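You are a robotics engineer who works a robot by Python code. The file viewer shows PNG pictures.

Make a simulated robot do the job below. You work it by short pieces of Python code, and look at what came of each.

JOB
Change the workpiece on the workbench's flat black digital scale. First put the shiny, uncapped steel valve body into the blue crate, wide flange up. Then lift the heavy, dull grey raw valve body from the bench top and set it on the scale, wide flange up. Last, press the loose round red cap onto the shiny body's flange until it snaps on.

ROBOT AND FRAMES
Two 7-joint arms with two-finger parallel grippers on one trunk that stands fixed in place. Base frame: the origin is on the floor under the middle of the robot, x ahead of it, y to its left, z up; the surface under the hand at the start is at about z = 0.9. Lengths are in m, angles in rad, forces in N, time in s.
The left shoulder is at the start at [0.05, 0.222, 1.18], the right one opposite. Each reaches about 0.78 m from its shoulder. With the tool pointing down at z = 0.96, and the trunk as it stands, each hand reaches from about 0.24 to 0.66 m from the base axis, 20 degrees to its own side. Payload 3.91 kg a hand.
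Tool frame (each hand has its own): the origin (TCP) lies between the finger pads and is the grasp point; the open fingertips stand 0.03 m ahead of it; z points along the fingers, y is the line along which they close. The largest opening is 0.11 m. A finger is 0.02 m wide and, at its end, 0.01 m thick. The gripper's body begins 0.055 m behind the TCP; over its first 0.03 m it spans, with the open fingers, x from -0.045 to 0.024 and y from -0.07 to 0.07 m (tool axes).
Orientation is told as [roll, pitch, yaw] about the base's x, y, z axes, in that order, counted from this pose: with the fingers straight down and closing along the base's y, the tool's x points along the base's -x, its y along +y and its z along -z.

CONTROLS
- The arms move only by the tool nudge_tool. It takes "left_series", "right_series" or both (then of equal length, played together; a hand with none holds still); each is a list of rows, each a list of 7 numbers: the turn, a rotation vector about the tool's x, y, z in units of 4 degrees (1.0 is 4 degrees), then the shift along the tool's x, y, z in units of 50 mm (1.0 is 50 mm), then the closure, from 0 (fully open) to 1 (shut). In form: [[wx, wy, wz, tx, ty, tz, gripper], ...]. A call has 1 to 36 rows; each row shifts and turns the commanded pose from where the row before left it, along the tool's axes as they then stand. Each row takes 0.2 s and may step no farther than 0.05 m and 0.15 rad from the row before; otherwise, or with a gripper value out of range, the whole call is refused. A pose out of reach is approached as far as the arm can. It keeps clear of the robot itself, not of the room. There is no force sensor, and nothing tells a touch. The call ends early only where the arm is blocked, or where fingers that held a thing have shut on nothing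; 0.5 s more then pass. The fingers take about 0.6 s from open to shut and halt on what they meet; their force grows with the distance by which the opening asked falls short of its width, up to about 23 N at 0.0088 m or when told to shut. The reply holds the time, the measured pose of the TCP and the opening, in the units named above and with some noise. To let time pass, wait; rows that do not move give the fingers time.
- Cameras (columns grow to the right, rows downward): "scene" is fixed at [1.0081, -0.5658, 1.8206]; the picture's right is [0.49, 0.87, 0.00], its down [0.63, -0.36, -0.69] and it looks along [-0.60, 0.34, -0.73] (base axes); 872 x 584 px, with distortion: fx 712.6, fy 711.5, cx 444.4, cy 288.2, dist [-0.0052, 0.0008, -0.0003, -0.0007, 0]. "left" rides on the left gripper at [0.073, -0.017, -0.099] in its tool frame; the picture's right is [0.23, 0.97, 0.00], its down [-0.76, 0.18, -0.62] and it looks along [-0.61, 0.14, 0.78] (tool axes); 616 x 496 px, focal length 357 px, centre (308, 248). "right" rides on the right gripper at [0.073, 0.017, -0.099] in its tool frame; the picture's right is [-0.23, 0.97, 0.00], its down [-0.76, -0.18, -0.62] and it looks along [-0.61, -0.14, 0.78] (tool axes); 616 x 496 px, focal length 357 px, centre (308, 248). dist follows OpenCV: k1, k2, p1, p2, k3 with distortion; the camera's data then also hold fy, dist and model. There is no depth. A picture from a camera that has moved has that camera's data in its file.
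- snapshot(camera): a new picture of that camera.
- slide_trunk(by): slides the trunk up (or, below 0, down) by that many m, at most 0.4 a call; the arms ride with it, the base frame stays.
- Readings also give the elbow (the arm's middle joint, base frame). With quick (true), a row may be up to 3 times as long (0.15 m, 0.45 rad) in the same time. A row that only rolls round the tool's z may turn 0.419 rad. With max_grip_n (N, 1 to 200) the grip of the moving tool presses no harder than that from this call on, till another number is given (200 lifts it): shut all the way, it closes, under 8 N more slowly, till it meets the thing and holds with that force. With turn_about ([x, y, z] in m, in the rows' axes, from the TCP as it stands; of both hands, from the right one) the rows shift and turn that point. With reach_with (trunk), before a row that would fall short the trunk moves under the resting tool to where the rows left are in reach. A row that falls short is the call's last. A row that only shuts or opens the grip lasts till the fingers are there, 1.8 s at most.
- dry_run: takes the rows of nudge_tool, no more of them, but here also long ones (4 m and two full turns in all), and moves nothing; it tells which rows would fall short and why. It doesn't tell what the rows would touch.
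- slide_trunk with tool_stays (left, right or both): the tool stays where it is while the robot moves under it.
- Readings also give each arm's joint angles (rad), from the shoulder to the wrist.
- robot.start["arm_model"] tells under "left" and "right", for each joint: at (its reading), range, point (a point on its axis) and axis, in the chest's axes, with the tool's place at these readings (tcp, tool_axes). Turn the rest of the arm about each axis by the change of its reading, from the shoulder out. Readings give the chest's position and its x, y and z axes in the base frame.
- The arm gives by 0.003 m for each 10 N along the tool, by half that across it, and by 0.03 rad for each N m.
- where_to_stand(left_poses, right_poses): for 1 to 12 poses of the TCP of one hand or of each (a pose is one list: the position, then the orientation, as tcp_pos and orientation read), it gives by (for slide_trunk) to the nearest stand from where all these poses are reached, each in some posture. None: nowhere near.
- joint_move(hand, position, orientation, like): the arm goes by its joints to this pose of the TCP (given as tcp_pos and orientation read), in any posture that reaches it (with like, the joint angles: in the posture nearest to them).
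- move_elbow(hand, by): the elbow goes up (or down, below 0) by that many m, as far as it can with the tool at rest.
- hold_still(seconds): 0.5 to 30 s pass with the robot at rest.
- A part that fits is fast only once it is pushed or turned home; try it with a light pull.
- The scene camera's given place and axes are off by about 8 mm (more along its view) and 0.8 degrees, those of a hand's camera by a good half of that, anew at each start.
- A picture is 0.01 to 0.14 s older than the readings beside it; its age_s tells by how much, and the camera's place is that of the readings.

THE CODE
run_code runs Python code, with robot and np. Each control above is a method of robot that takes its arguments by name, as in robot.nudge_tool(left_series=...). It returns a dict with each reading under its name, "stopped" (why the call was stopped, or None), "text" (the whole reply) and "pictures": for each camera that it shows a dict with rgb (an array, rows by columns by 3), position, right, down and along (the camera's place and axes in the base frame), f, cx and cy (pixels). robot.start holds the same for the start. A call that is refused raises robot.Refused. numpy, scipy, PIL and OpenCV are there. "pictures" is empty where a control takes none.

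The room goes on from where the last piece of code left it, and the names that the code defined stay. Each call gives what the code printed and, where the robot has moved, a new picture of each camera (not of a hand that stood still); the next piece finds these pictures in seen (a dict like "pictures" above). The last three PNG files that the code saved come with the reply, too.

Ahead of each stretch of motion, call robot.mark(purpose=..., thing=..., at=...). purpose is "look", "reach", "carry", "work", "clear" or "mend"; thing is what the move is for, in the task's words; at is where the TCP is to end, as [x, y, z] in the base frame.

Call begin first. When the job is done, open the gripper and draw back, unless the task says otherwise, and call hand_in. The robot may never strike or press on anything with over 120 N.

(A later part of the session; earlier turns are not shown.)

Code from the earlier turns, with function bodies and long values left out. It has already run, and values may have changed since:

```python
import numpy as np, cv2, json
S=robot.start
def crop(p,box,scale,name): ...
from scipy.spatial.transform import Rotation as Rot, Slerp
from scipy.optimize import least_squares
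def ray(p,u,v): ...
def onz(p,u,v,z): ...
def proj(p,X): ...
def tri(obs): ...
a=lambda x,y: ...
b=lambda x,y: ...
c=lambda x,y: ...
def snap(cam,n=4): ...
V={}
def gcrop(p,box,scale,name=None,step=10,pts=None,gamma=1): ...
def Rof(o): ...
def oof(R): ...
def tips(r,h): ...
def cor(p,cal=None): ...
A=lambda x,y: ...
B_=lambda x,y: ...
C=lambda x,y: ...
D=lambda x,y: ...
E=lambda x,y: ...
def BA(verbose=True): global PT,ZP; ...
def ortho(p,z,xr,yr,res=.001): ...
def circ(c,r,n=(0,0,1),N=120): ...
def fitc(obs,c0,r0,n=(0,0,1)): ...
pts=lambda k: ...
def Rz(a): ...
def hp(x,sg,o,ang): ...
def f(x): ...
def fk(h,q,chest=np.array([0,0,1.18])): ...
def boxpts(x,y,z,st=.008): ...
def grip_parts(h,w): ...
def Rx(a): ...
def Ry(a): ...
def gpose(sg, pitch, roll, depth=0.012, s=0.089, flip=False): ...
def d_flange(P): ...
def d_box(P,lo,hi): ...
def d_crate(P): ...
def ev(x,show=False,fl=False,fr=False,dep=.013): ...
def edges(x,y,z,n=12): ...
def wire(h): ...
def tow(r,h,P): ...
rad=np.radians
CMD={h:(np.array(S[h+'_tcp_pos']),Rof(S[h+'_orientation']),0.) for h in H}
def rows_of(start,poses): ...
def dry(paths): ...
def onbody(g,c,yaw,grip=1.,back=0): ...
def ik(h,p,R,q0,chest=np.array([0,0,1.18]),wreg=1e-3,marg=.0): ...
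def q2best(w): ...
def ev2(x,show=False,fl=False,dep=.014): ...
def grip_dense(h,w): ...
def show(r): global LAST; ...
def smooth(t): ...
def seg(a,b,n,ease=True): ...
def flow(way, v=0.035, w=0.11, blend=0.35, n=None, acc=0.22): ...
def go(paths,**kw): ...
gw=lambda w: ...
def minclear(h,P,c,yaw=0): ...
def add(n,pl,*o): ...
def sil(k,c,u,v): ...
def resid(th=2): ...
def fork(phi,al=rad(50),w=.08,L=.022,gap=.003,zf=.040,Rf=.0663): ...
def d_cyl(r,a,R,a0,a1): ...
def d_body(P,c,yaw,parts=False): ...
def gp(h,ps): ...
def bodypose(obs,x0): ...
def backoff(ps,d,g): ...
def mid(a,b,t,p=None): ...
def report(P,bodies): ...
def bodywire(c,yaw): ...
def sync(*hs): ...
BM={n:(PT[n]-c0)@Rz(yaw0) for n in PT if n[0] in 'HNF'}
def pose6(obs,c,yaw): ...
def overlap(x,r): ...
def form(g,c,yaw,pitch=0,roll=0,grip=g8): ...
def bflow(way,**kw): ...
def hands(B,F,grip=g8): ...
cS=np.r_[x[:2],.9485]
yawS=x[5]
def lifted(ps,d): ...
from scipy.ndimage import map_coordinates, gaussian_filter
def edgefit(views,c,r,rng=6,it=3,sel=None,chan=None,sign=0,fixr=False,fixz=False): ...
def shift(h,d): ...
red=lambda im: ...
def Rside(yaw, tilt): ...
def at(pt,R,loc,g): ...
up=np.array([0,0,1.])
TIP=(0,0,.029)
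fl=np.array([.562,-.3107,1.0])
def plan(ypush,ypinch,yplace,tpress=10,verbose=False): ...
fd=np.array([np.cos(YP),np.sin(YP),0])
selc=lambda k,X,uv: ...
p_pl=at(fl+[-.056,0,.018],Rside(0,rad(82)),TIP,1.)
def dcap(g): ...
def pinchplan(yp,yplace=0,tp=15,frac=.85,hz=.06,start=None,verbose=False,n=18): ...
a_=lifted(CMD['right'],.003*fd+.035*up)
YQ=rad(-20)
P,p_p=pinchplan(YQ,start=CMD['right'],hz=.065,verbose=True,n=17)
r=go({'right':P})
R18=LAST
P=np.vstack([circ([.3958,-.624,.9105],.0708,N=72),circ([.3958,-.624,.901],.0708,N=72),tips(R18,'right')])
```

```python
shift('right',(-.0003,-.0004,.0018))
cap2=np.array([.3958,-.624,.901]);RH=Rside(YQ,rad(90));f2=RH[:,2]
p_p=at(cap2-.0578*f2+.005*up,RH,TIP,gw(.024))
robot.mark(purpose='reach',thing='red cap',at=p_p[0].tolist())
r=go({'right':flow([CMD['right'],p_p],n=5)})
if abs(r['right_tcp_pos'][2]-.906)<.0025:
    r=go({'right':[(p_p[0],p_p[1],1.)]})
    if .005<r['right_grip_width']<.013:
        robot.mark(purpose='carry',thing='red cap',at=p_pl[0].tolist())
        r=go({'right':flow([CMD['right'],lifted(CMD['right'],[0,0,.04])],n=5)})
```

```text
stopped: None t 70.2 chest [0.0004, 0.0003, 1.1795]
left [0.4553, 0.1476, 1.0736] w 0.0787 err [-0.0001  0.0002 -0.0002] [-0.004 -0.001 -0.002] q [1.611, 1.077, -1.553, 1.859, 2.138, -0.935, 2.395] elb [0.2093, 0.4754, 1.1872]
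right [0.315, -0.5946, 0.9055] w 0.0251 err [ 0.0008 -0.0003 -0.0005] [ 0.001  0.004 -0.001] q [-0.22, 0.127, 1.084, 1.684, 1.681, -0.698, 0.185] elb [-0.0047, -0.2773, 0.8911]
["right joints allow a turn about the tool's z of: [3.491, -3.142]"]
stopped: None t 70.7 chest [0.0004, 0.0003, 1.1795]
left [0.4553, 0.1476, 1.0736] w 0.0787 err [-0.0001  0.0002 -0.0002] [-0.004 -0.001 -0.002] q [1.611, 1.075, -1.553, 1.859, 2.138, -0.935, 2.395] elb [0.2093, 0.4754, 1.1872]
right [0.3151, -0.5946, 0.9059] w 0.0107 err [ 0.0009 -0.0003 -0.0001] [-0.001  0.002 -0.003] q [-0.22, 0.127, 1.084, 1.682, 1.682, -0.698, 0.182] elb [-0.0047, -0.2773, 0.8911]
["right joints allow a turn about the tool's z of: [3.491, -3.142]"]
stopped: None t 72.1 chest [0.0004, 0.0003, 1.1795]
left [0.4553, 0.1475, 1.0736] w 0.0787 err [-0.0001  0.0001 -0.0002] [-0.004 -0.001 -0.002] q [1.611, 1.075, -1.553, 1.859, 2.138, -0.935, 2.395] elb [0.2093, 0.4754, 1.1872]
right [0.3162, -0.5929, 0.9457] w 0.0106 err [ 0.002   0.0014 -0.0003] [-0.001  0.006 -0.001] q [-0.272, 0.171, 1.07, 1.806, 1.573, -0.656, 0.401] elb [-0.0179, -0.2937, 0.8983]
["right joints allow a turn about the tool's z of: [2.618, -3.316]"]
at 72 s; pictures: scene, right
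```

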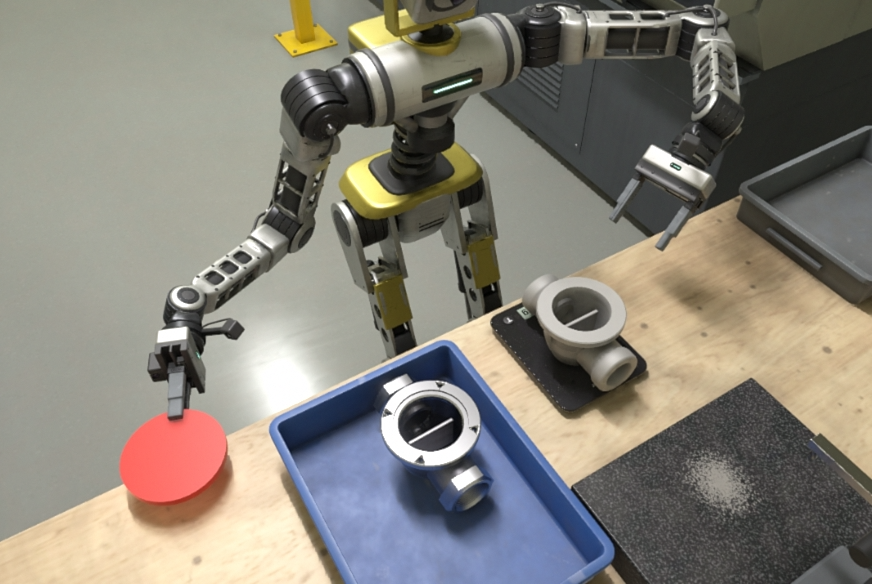

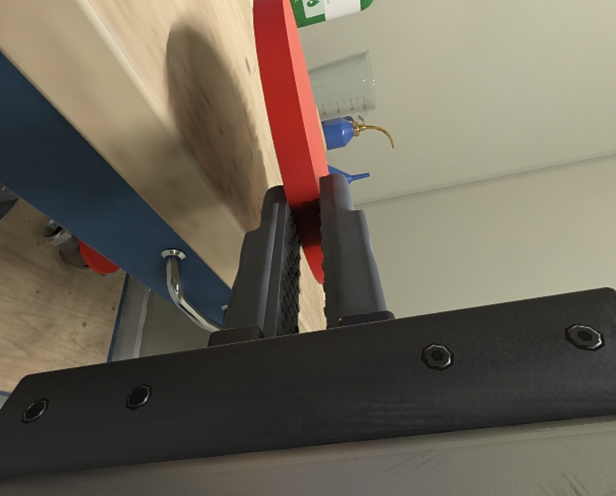

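```python
V['right19']=snap('right',3);V['scene19']=snap('scene',3);R19=LAST
def capring(x,N=180,R=.0708,Hh=.01):
    # tool frame: centre x[:3], tilts about tool x and z
    Q=Rot.from_rotvec([x[3],0,x[4]]).as_matrix()
    return np.vstack([circ([0,s*Hh/2,0],R,(0,1,0),N) for s in(-1,1)])@Q.T+x[:3]
def redcontour(k):
    im=V[k]['rgb'].astype(float);m=((im[...,0]-im[...,1])/(im[...,0]+20)>.33)&(im[...,0]>70)
    cs_,_=cv2.findContours(m.astype(np.uint8),cv2.RETR_EXTERNAL,cv2.CHAIN_APPROX_NONE);c=max(cs_,key=cv2.contourArea)[:,0].astype(float)
    return c[c[:,1]>1]
def capfit(k,rd,x0,vmax=170,extra=()):
    c=redcontour(k);c=np.vstack([c[c[:,1]<vmax][::4]]+list(extra));p=cor(V[k])
    def f(x):
        hull=cv2.convexHull(proj(p,tow(rd,'right',capring(x-1))).astype(np.float32))
        return np.r_[[cv2.pointPolygonTest(hull,(float(u),float(v)),True)-.5 for u,v in c],(x-1-x0)/[.0007,.001,.0007,.05,.05]]
    s=least_squares(f,np.array(x0)+1,diff_step=1e-4,loss='soft_l1',x_scale=[.001,.001,.001,.01,.01]);print('cap in tool',s.x-1,np.median(np.abs(s.fun)));return s.x-1
xt=capfit('right19',R19,np.array([0,0,.086,0,0]))
gcrop(V['right19'],(210,0,400,300),3.5,'a.png',10,pts=proj(cor(V['right19']),tow(R19,'right',capring(xt,60))))
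print(tow(R19,'right',xt[None,:3]))
xs=edgefit(['scene19'],[.396,-.622,.950],.0708,6,chan=red,sign=-1,fixr=True,fixz=True)
def capon(c,yaw,tilt,g=1.):
    R=Rside(yaw,rad(90)-tilt);return at(c,R,xt[:3],g)
YL=rad(8)
hov=capon(fl+[0,0,.045],YL,rad(6))
P={'right':flow([CMD['right'],capon([.43,-.59,1.04],rad(-17),0),capon([.52,-.4,1.06],rad(0),rad(4)),hov],v=.026)}
report(P,[(cS,yawS)])
cc=[capring(xt,40)@ps[1].T+ps[0] for ps in P['right']];print([int(1000*min(d_crate(g),d_body(g,cS,yawS))) for g in cc])
```

```text
cap in tool [-0.0003  0.0005  0.086   0.0015  0.0046] 0.23359353267232014
[[ 0.3969 -0.6227  0.9457]]
['scene19'] [ 0.397  -0.6194  0.95    0.0708] 115 med 0.53
right body [230, 227, 222, 216, 211, 204, 195, 182, 170, 150, 128, 106, 86, 68, 53, 45, 42, 41, 40]
right crate 0.02828907218570493 minz 0.892772508186637
19 every row is in reach
[55, 51, 45, 38, 43, 52, 60, 63, 65, 66, 57, 49, 49, 47, 42, 38, 35, 33, 33]
at 72 s; pictures: scene, a.png
```

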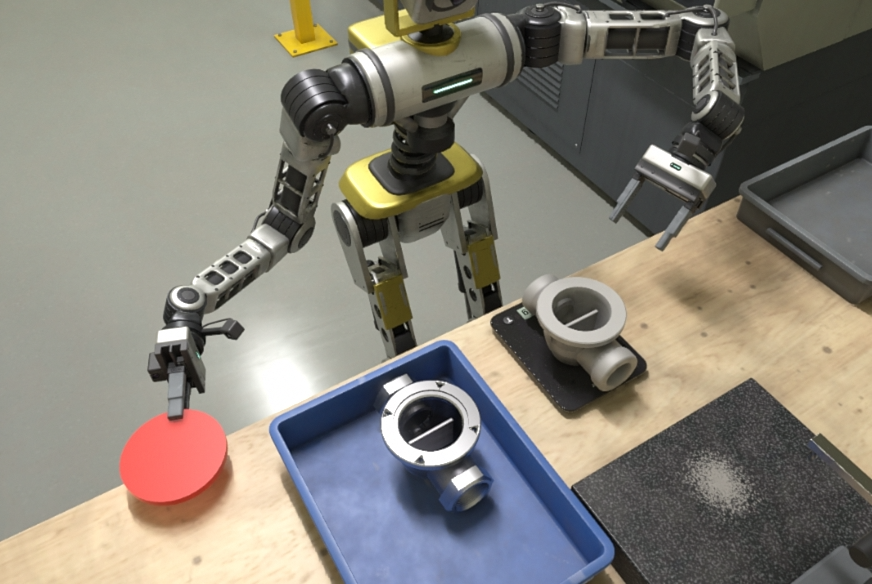

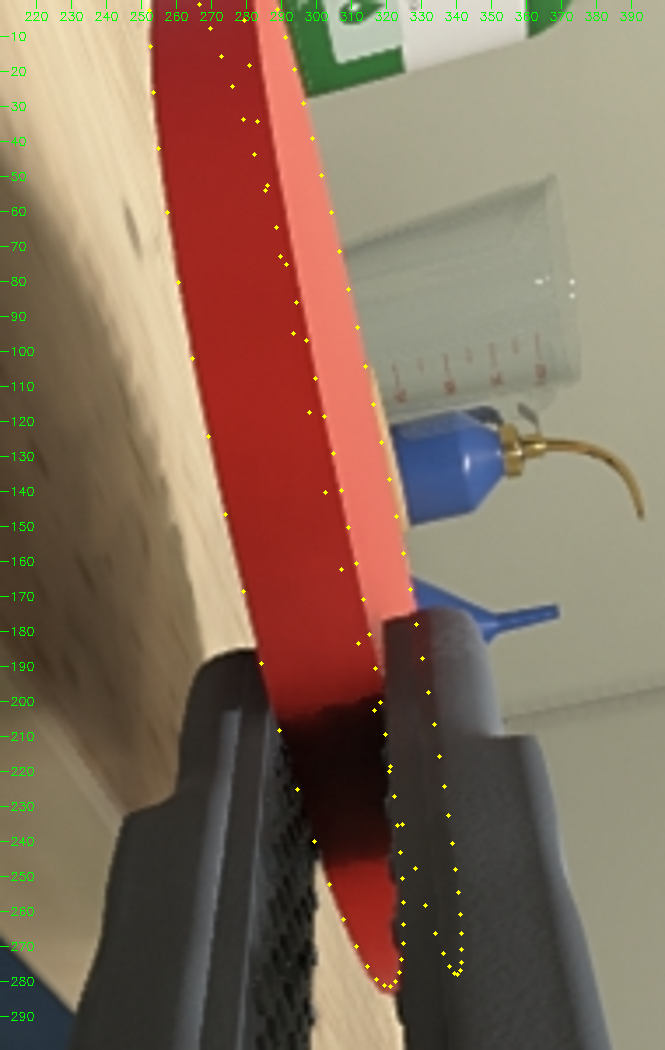

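```python
r=go(P)
V['right20']=snap('right',4);V['scene20']=snap('scene',3);R20=LAST
xt2=capfit('right20',R20,xt)
def flwire(c): return np.vstack([circ(c+[0,0,-.001],.0665,N=72),circ(c+[0,0,-.011],.0665,N=72)]+[[c-[0,0,.0512]+Rz(yawS)@BM[n] for n in BM]])
fl=np.array([.562,-.3107,1.0])
gcrop(V['right20'],(100,0,400,340),3.2,'a.png',10,pts=proj(cor(V['right20']),np.vstack([tow(R20,'right',capring(xt2,40)),flwire(fl)])),gamma=.8)
gcrop(V['scene19'],(370,370,500,500),7,'b.png',10,pts=proj(cor(V['scene19']),flwire(fl)),gamma=.8)
```

```text
stopped: None t 76.3 chest [0.0004, 0.0003, 1.1799]
left [0.4554, 0.1475, 1.0736] w 0.0787 err [-0.      0.0001 -0.0002] [-0.004 -0.001 -0.002] q [1.611, 1.077, -1.553, 1.859, 2.136, -0.935, 2.393] elb [0.2058, 0.4757, 1.1884]
right [0.4777, -0.3214, 1.0541] w 0.0106 err [0.0005 0.0009 0.0006] [0.004 0.003 0.   ] q [0.016, 0.215, 0.394, 2.239, 0.726, -0.918, 1.239] elb [0.072, -0.2926, 0.8897]
["right joints allow a turn about the tool's z of: [0.698, -6.283]"]
cap in tool [ 0.0009 -0.0003  0.086   0.006   0.0065] 0.23864214405437845
at 76 s; pictures: scene, right, a.png, b.png
```

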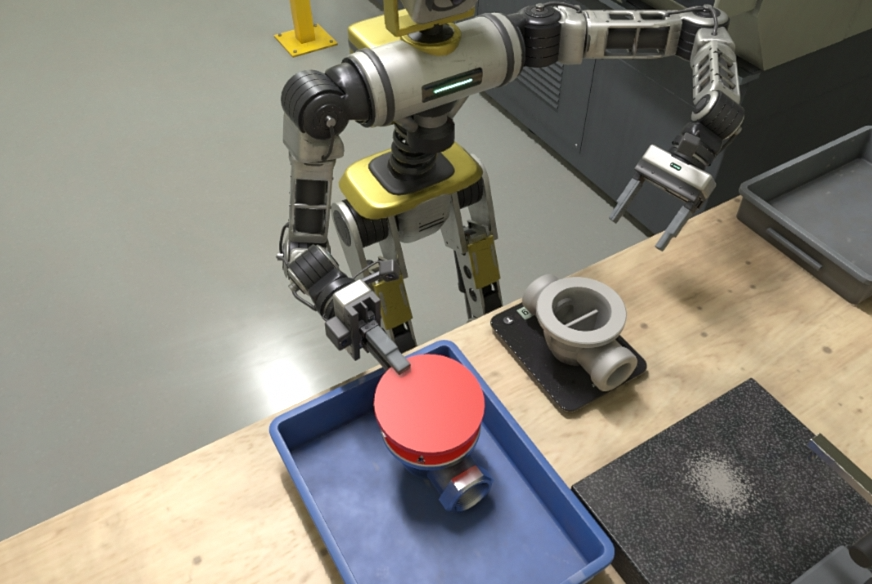

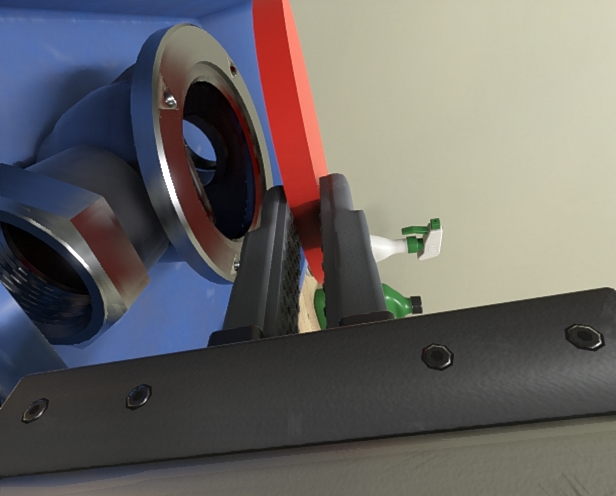

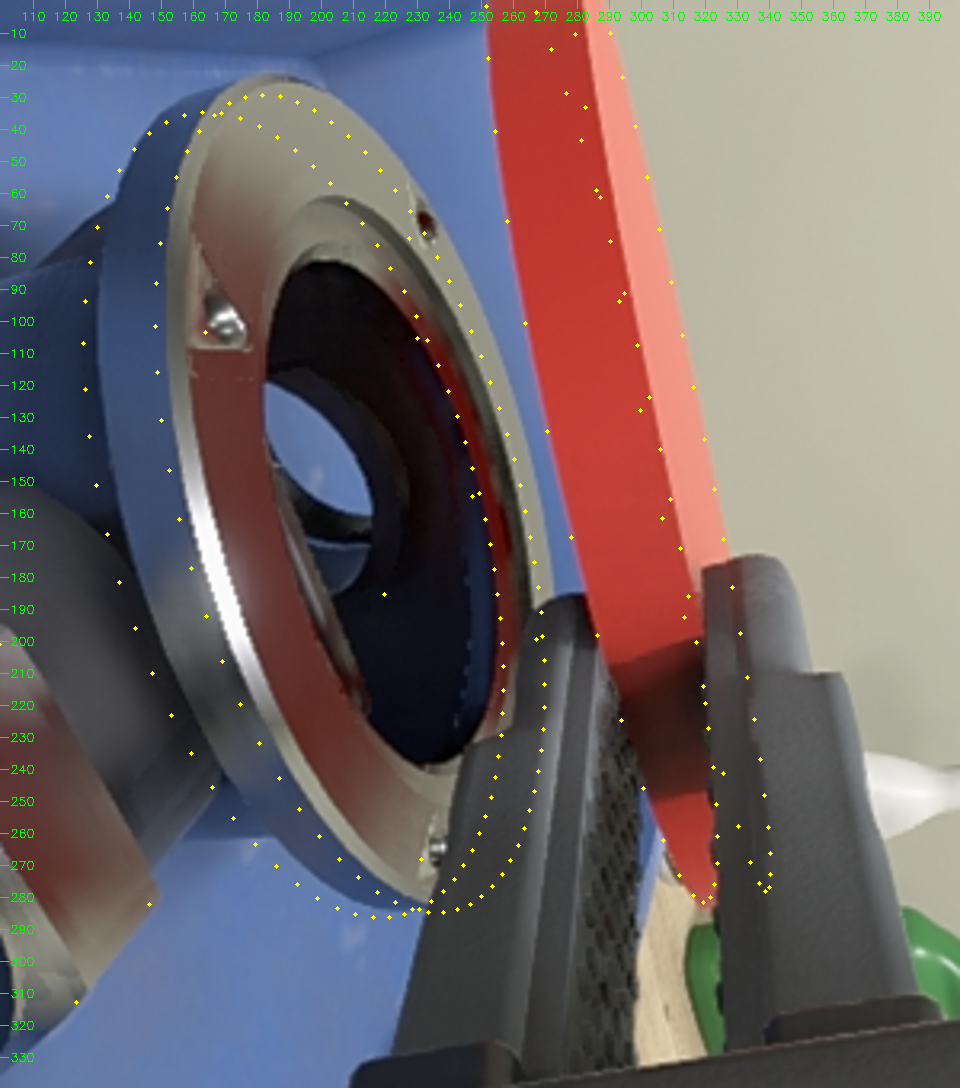

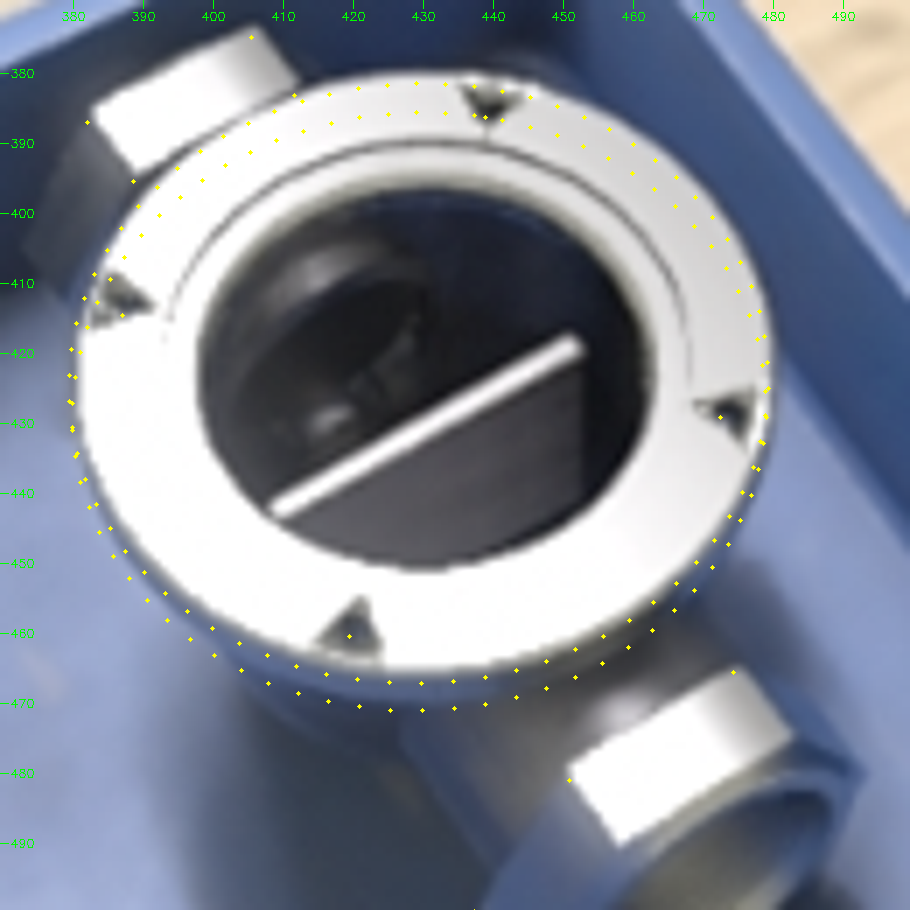

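```python
def Bof(p):
    U,_,Vt=np.linalg.svd(np.c_[p['right'],p['down'],p['along']]);return U@Vt
MR=Rof(S['right_orientation']).T@Bof(S['pictures']['right']);Mt=Rof(S['right_orientation']).T@(S['pictures']['right']['position']-S['right_tcp_pos'])
def toolof(k):
    R=Bof(V[k])@MR.T;p=V[k]['position']-R@Mt;return {'right_tcp_pos':p,'right_orientation':oof(R)}
T20=toolof('right20');print(T20,R20['right_tcp_pos'],R20['right_orientation'])
xt2=capfit('right20',T20,xt,extra=[np.array([[321,283.]])]);xt1=capfit('right19',toolof('right19'),xt,extra=[np.array([[321,283.]])])
outl=[(187,23),(160,32),(137,60),(130,100),(135,150),(152,200),(176,244),(205,272),(228,282),(215,38),(243,75),(262,125),(270,165)]
def flfit(k,outl,pts,x0):
    p=cor(V[k])
    def f(x):
        c=x[:3];ring=np.vstack([circ(c,x[3]-.0013,N=240),circ(c-[0,0,.0015],x[3],N=240),circ(c-[0,0,x[4]],x[3],N=240)])
        hull=cv2.convexHull(proj(p,ring).astype(np.float32))
        return np.r_[[cv2.pointPolygonTest(hull,(float(u),float(v)),True) for u,v in outl],np.concatenate([(proj(p,c-[0,0,.0512]+Rz(yawS)@BM[n])[0]-[u,v])/2 for n,u,v in pts]),(x[3]-.0665)/.0002]
    s=least_squares(f,np.r_[x0,.0665,.011],diff_step=3e-4,x_scale=.001);print(s.x,s.fun.round(1));return s.x
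xf=flfit('right20',outl,[('H2',170,100),('H4',233,70),('H1',236,266),('N0_120',149,280)],fl)
print('scene flange',edgefit(['scene19'],np.r_[fl[:2],1.0012],.0655,4,sign=-1,fixz=True))
cw=tow(T20,'right',xt2[None,:3])[0];print('cap world',cw)
gcrop(V['scene20'],(360,340,500,480),7,'b.png',10,pts=proj(cor(V['scene20']),np.vstack([tow(T20,'right',capring(xt2,60)),circ(xf[:3]-[0,0,.011],.0665,N=60)])),gamma=.8)
```

```text
{'right_tcp_pos': array([ 0.4787, -0.3205,  1.0554]), 'right_orientation': array([ 1.464 ,  0.0018, -1.4298])} [0.4777, -0.3214, 1.0541] [1.464, 0.004, -1.431]
cap in tool [-0.0001 -0.0017  0.0847  0.0061  0.0084] 0.2477261079329503
cap in tool [-0.0007 -0.0012  0.085   0.0023  0.0041] 0.2410511660497171
[ 0.5696 -0.3079  1.0002  0.0667  0.0124] [ 0.9  3.5  2.5  0.1 -1.   0.  -0.5 -1.6 -7.8 -0.3 -2.6 -2.3 -1.4 -0.1
 -3.6 17.9 60.7 -0.8 -5.1  1.8 -6.8  1.1]
['scene19'] [ 0.5617 -0.3091  1.0012  0.0661] 120 med 0.23
scene flange [ 0.5617 -0.3091  1.0012  0.0661]
cap world [ 0.5619 -0.3087  1.0447]
at 76 s; pictures: b.png
```

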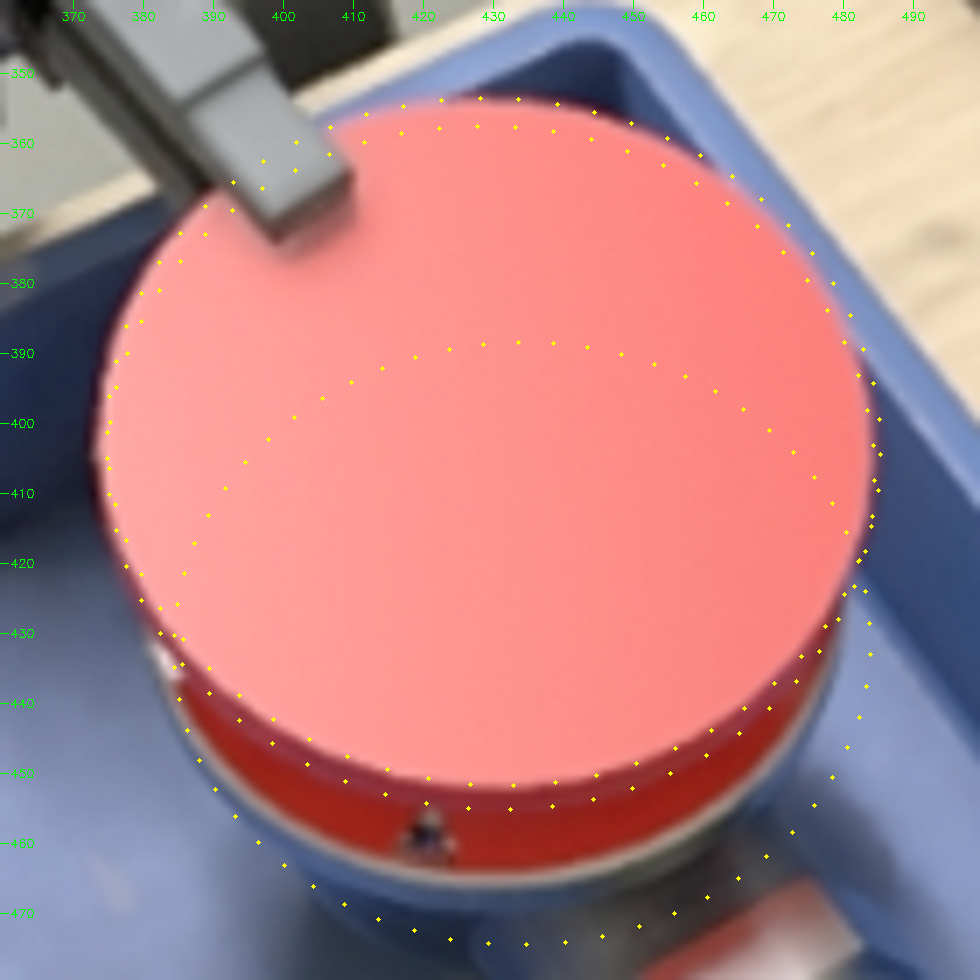

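```python
xf=flfit('right20',outl,[('H2',170,100),('H3',233,70),('H1',236,266),('N0_120',149,280)],fl)
def scenefit(k,c0_,Q,R,Hh,fixz=True):
    c=redcontour(k)[::2];p=cor(V[k])
    c=c[(c[:,1]<432)&~((c[:,0]>385)&(c[:,0]<413)&(c[:,1]<378))]
    def f(x):
        ring=np.vstack([circ([0,0,s*Hh/2],x[2],N=180) for s in(-1,1)])@Q.T+np.r_[x[:2],c0_[2]]
        hull=cv2.convexHull(proj(p,ring).astype(np.float32));return np.r_[[cv2.pointPolygonTest(hull,(float(u),float(v)),True)-.5 for u,v in c],(x[2]-R)/.0001]
    s=least_squares(f,np.r_[c0_[:2],R],diff_step=3e-4,loss='soft_l1',x_scale=.001);return s.x
print(scenefit('scene20',cw,Rz(YL)@Ry(rad(6.3)),.0708,.01))
gcrop(V['right20'],(100,0,400,340),3.2,'a.png',10,pts=proj(cor(V['right20']),np.vstack([tow(T20,'right',capring(xt2,40)),flwire(xf[:3])])),gamma=.8)
```

```text
[ 0.5631 -0.3089  1.0034  0.0664  0.0116] [-0.5  1.5  0.  -1.7 -1.9  0.4  1.6  3.4 -0.5 -0.1 -1.6 -0.9  0.4  0.3
 -1.8 -0.2 -0.4  0.5 -1.3  1.9 -1.8 -0.7]
[ 0.5607 -0.31    0.0711]
at 76 s; pictures: a.png
```

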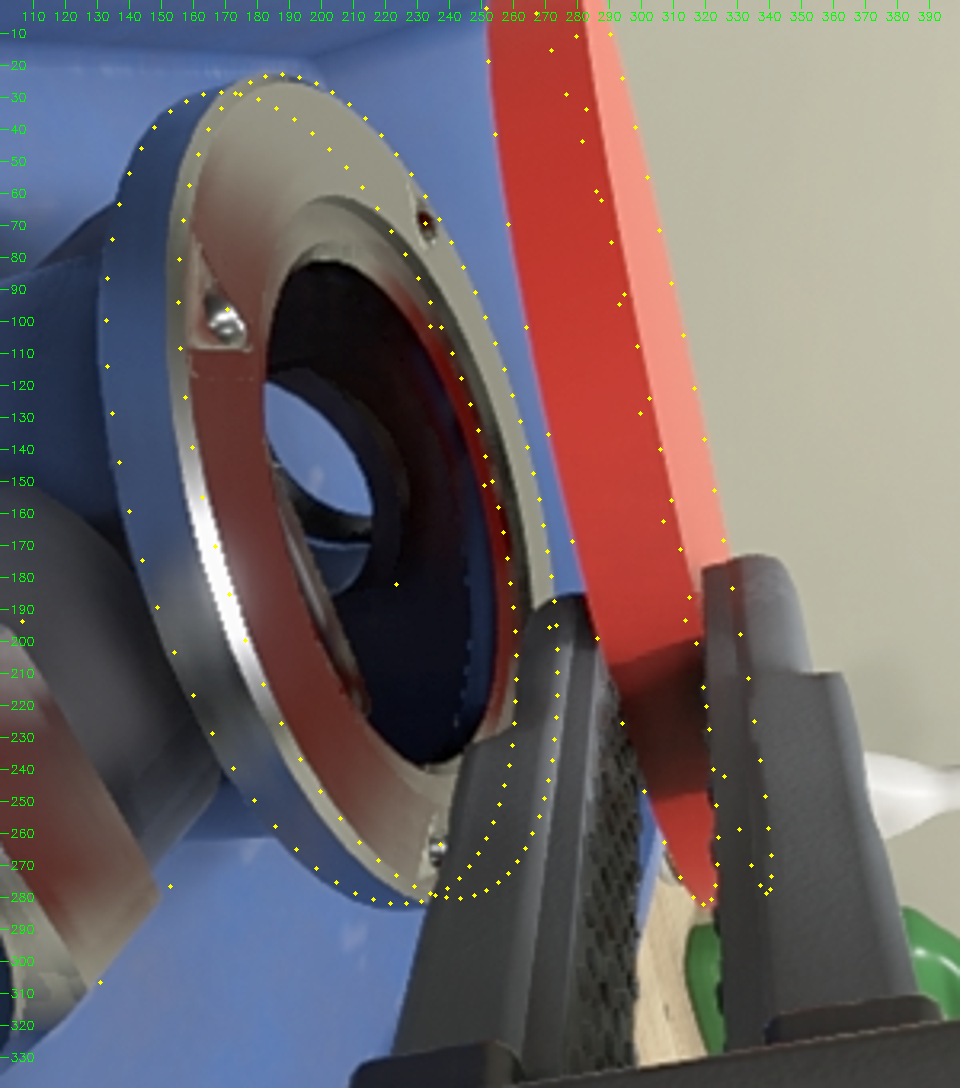

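```python
capc=CMD['right'][0]+CMD['right'][1]@xt[:3]
flc=capc+np.array([.0013,.0001,-.042])   # flange top centre in the commanded frame
f3=np.array([np.cos(YL),np.sin(YL),0]);TL=rad(8.3)
d1=capon(flc+.003*f3+.02*up,YL,TL);d2=capon(flc+.0025*f3+.0092*up,YL,TL)
P={'right':flow([CMD['right'],d1,d2],n=8,acc=.35)}
report(P,[(cS,yawS)])
robot.mark(purpose='carry',thing='red cap',at=d2[0].tolist())
r=go(P)
V['right21']=snap('right',4);V['scene21']=snap('scene',4);R21=LAST;T21=toolof('right21')
xt3=capfit('right21',T21,xt2,extra=[np.array([[321,283.]])]);cw=tow(T21,'right',xt3[None,:3])[0];print('cap world',cw,cw-xf[:3])
gcrop(V['right21'],(150,0,400,340),3.2,'a.png',10,pts=proj(cor(V['right21']),np.vstack([tow(T21,'right',capring(xt2,40)),flwire(xf[:3])])),gamma=.8)
gcrop(V['scene21'],(360,350,500,490),7,'b.png',10,gamma=.8)
```

```text
right body [39, 36, 31, 25, 19, 14, 11, 10]
right crate 0.004220962537495611 minz 0.9766502401068913
8 every row is in reach
stopped: None t 78.1 chest [0.0004, 0.0003, 1.1799]
left [0.4554, 0.1476, 1.0736] w 0.0787 err [-0.      0.0002 -0.0002] [-0.004 -0.001 -0.002] q [1.611, 1.077, -1.553, 1.859, 2.136, -0.935, 2.393] elb [0.2058, 0.4757, 1.1884]
right [0.4846, -0.3202, 1.0228] w 0.0106 err [ 0.0032  0.0016 -0.0013] [0.002 0.001 0.   ] q [-0.012, 0.204, 0.372, 2.183, 0.724, -0.873, 1.197] elb [0.0641, -0.2913, 0.8905]
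["right joints allow a turn about the tool's z of: [0.698, -6.283]"]
cap in tool [ 0.0001 -0.0017  0.084   0.0054  0.0055] 0.302309269460589
cap world [ 0.5664 -0.3082  1.0115] [0.0033 0.0007 0.008 ]
at 78 s; pictures: scene, right, a.png, b.png
```

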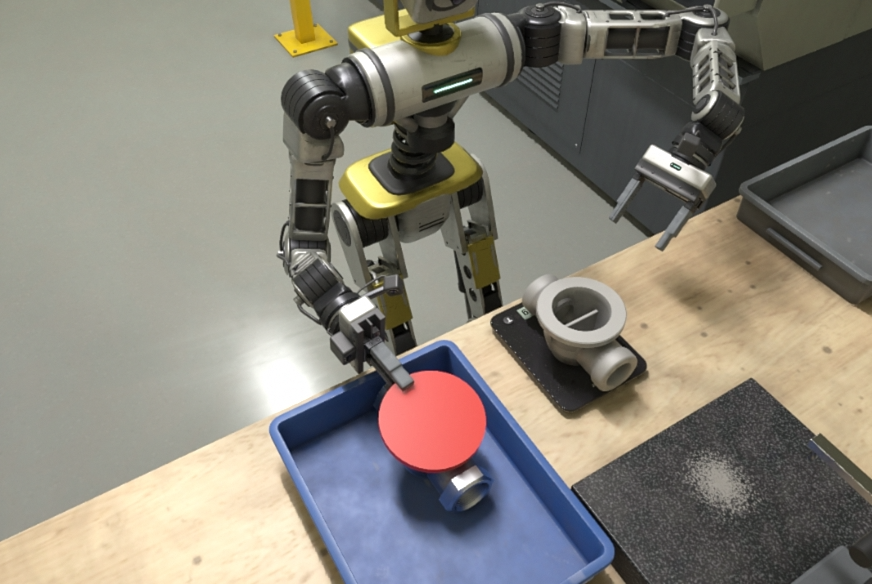

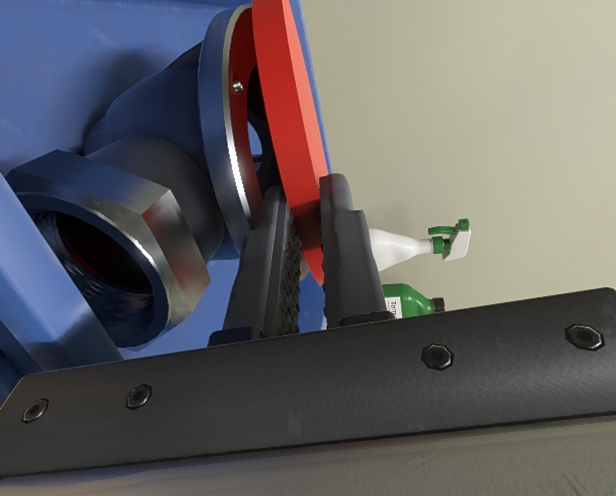

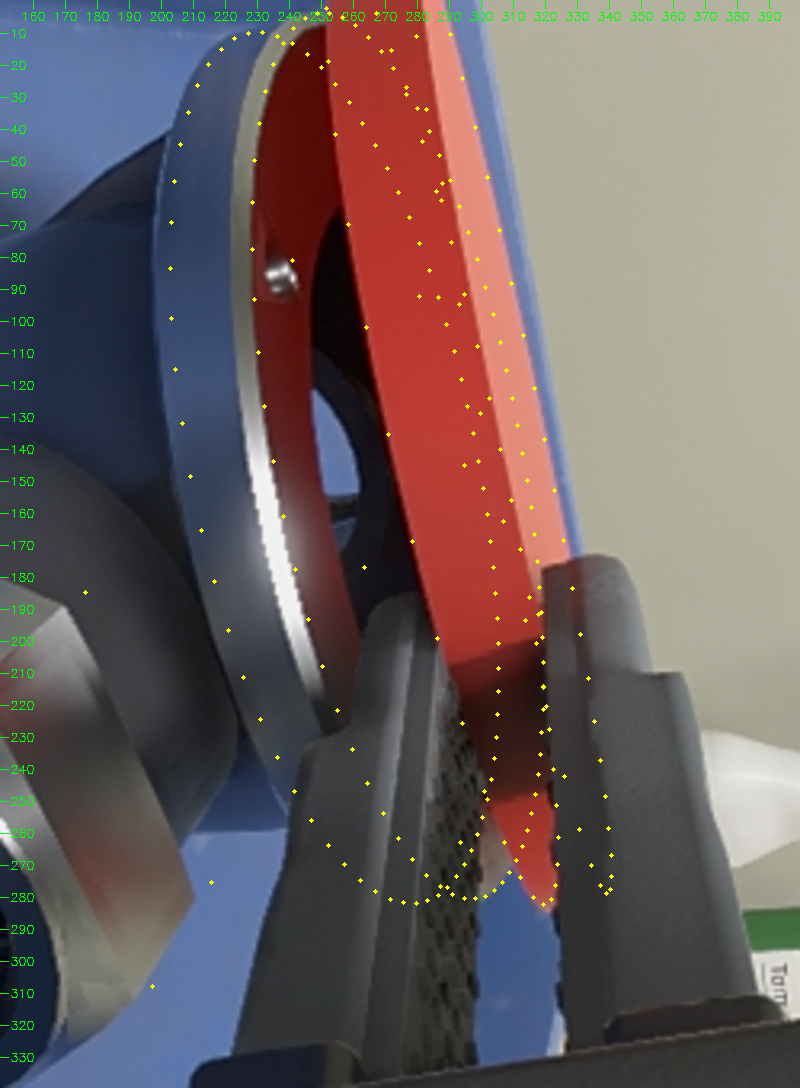

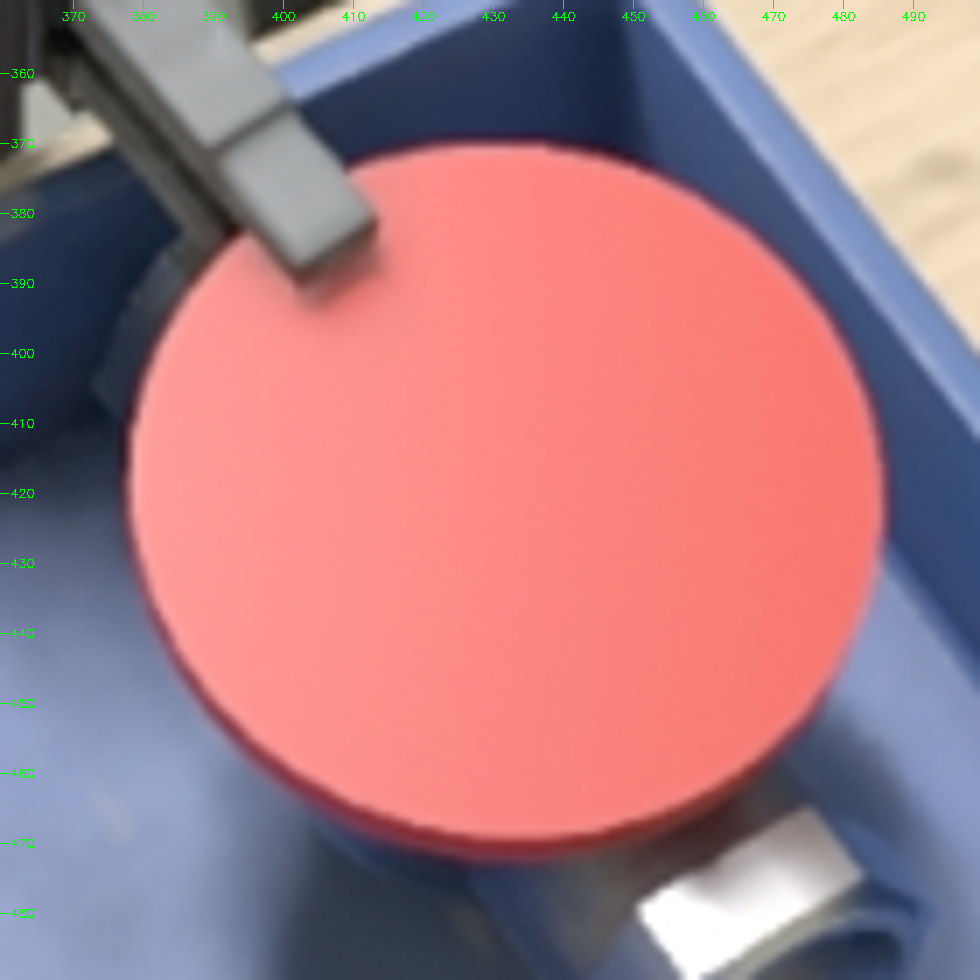

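```python
print(scenefit('scene21',cw,Rz(YL)@Ry(rad(8.5)),.0708,.01))
a_=lifted(CMD['right'],-.002*f3);b_=lifted(backoff(a_,0,gw(.019)),.002*up);c_=backoff(b_,.026,gw(.019))
P={'right':[a_,a_,b_,b_]+flow([b_,c_],n=9,acc=.25)}
robot.mark(purpose='clear',thing='red cap',at=c_[0].tolist())
r=go(P)
V['right22']=snap('right',4);V['scene22']=snap('scene',6);R22=LAST;T22=toolof('right22')
gcrop(V['right22'],(150,0,400,340),3.2,'a.png',10,gamma=.8)
gcrop(V['scene22'],(360,350,500,490),7,'b.png',10,gamma=.8)
```

```text
[ 0.5658 -0.3084  0.071 ]
stopped: None t 81.0 chest [0.0004, 0.0003, 1.1799]
left [0.4553, 0.1476, 1.0736] w 0.0787 err [-0.0001  0.0002 -0.0002] [-0.004 -0.001 -0.002] q [1.611, 1.077, -1.553, 1.859, 2.136, -0.935, 2.393] elb [0.2058, 0.4757, 1.1884]
right [0.455, -0.3257, 1.0282] w 0.0197 err [ 0.0011 -0.     -0.0017] [0.002 0.001 0.   ] q [-0.096, 0.211, 0.431, 2.272, 0.777, -0.892, 1.203] elb [0.0428, -0.2913, 0.8876]
["right joints allow a turn about the tool's z of: [0.698, -6.283]"]
at 81 s; pictures: scene, right, a.png, b.png
```

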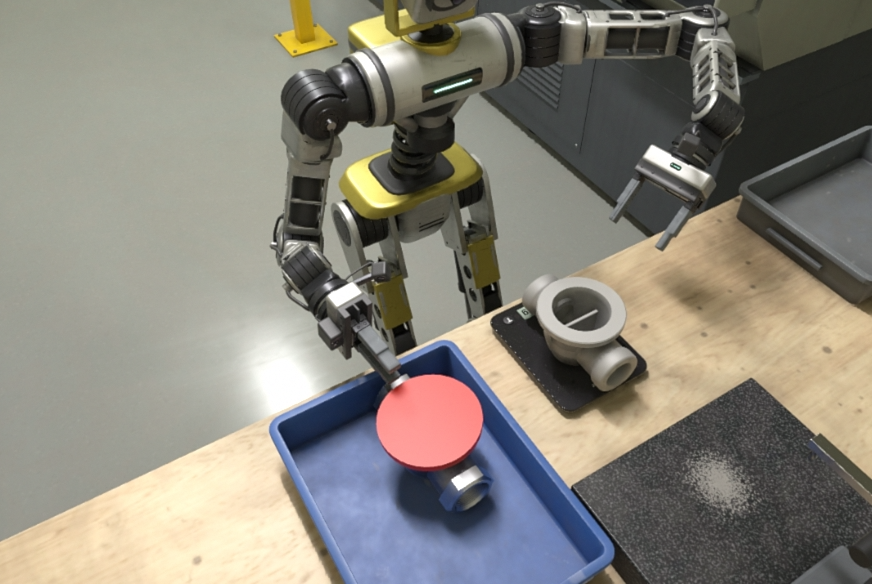

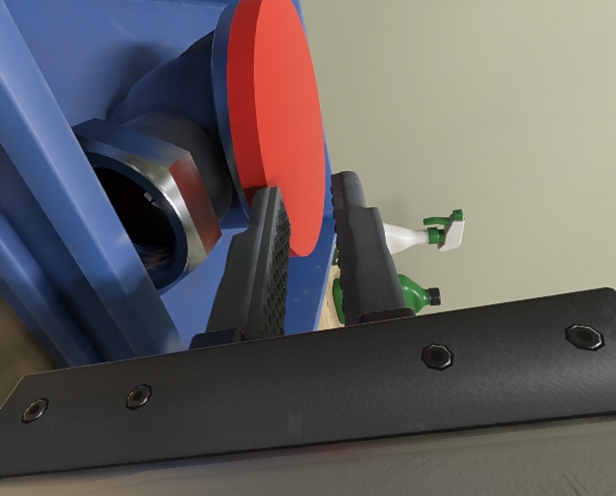

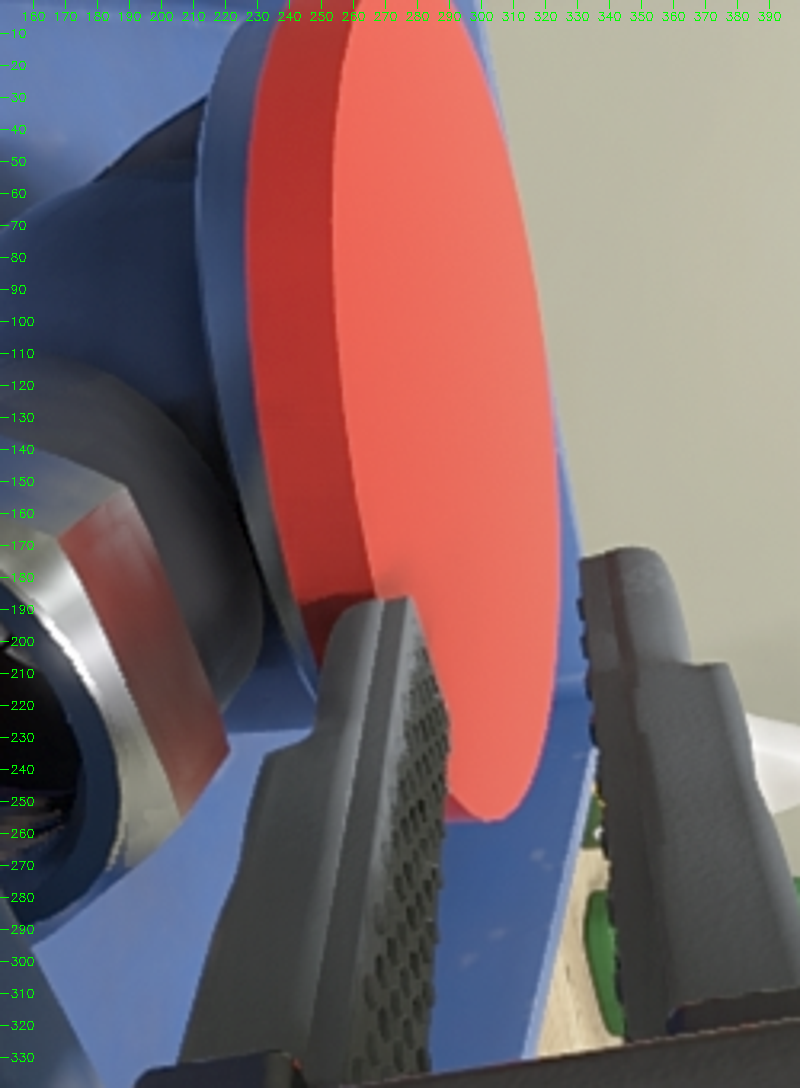

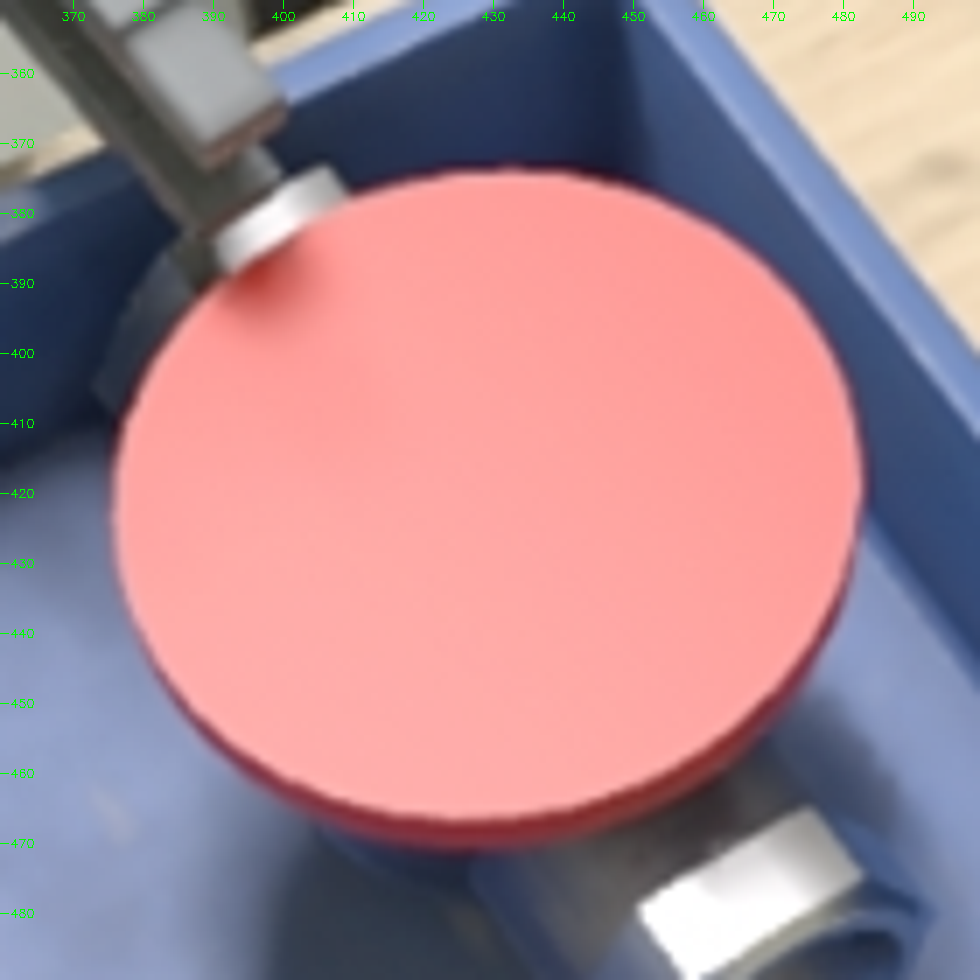

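```python
def subcontour(k):
    # sub-pixel outline of the red cap
    c=redcontour(k);im=V[k]['rgb'].astype(float);g=gaussian_filter(im[...,0]-.5*im[...,2],.6);m=c.mean(0);out=[]
    for i in range(0,len(c),2):
        T=c[(i+4)%len(c)]-c[i-4]
        if np.linalg.norm(T)>14 or np.linalg.norm(T)<3: continue
        n=np.array([T[1],-T[0]]);n/=np.linalg.norm(n);n*=np.sign(n@(c[i]-m));s=np.arange(-2.5,2.6,.25)
        v=map_coordinates(g,[c[i,1]+s*n[1],c[i,0]+s*n[0]],order=1,mode='nearest');d=np.maximum(-np.gradient(v),0)**2
        if d.sum()>0: out.append(c[i]+n*(s@d)/d.sum())
    return np.array(out)
def worldcap(x,R=.0709,Hh=.01,N=180): return np.vstack([circ([0,0,z],R,N=N) for z in(0,-Hh)])@Rot.from_rotvec([x[3],x[4],0]).as_matrix().T+x[:3]
def fitworld(obs,x0,prior=(1,1,1,1,1)):
    Wc={k:cor(V[k]) for k in obs}
    def f(y):
        x=y-1;r=[(x-x0)/prior]
        for k,c in obs.items():
            hull=cv2.convexHull(proj(Wc[k],worldcap(x)).astype(np.float32));r.append([cv2.pointPolygonTest(hull,(float(u),float(v)),True) for u,v in c])
        return np.concatenate(r)
    s=least_squares(f,np.array(x0)+1,diff_step=1e-4,loss='cauchy',x_scale=[.001,.001,.001,.01,.01]);print(list(obs),'cap top',s.x-1,np.median(np.abs(s.fun)).round(2));return s.x-1
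cr_=subcontour('right22');cr_=cr_[(cr_[:,1]>4)&~((cr_[:,1]>183)&(cr_[:,0]<292))];cs_=subcontour('scene22')
x0=np.array([.562,-.309,1.008,0,0])
xa=fitworld({'right22':cr_},x0);xb_=fitworld({'scene22':cs_},x0,prior=(1,1,1e-4,1e-3,1e-3));xab=fitworld({'right22':cr_,'scene22':cs_},x0)
# flange lower edge and hexagon corners in the same picture
def flow_edge(k,pts,hexp):
    p=cor(V[k])
    def f(x):
        hull=cv2.convexHull(proj(p,circ(x-[0,0,.0116],.0665,N=360)).astype(np.float32))
        return np.r_[[cv2.pointPolygonTest(hull,(float(u),float(v)),True) for u,v in pts],np.concatenate([(proj(p,x-[0,0,.0512]+Rz(yawS)@BM[n])[0]-[u,v])/2 for n,u,v in hexp])]
    s=least_squares(f,xf[:3],diff_step=3e-4,x_scale=.001);print('flange top',s.x,s.fun.round(1));return s.x
xf2=flow_edge('right22',[(225,4),(215,25),(210.5,60),(212.5,100),(220,140),(232,178),(246,213)],[('N0_60',188,151),('N1_60',168,168),('N0_120',221,233),('N1_120',207,256)])
gcrop(V['right22'],(150,0,400,340),3.2,'a.png',10,pts=proj(cor(V['right22']),np.vstack([worldcap(xa,N=48),circ(xf2-[0,0,.0116],.0665,N=48)])),gamma=.8)
gcrop(V['right18'],(90,195,155,275),12,'b.png',10,gamma=.6)
```

```text
['right22'] cap top [ 0.5607 -0.3103  1.0097  0.059  -0.029 ] 0.12
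['scene22'] cap top [ 0.561  -0.3095  1.008   0.0004  0.0001] 0.5
['right22', 'scene22'] cap top [ 0.5615 -0.3105  1.0095  0.0578 -0.0308] 0.17
flange top [ 0.5593 -0.3077  1.0043] [-0.5  0.5 -0.2 -0.7 -0.2  1.1  0.6  0.9 -0.7 -0.3 -1.3  0.8  0.2  0.1
  0.7]
at 81 s; pictures: a.png, b.png
```

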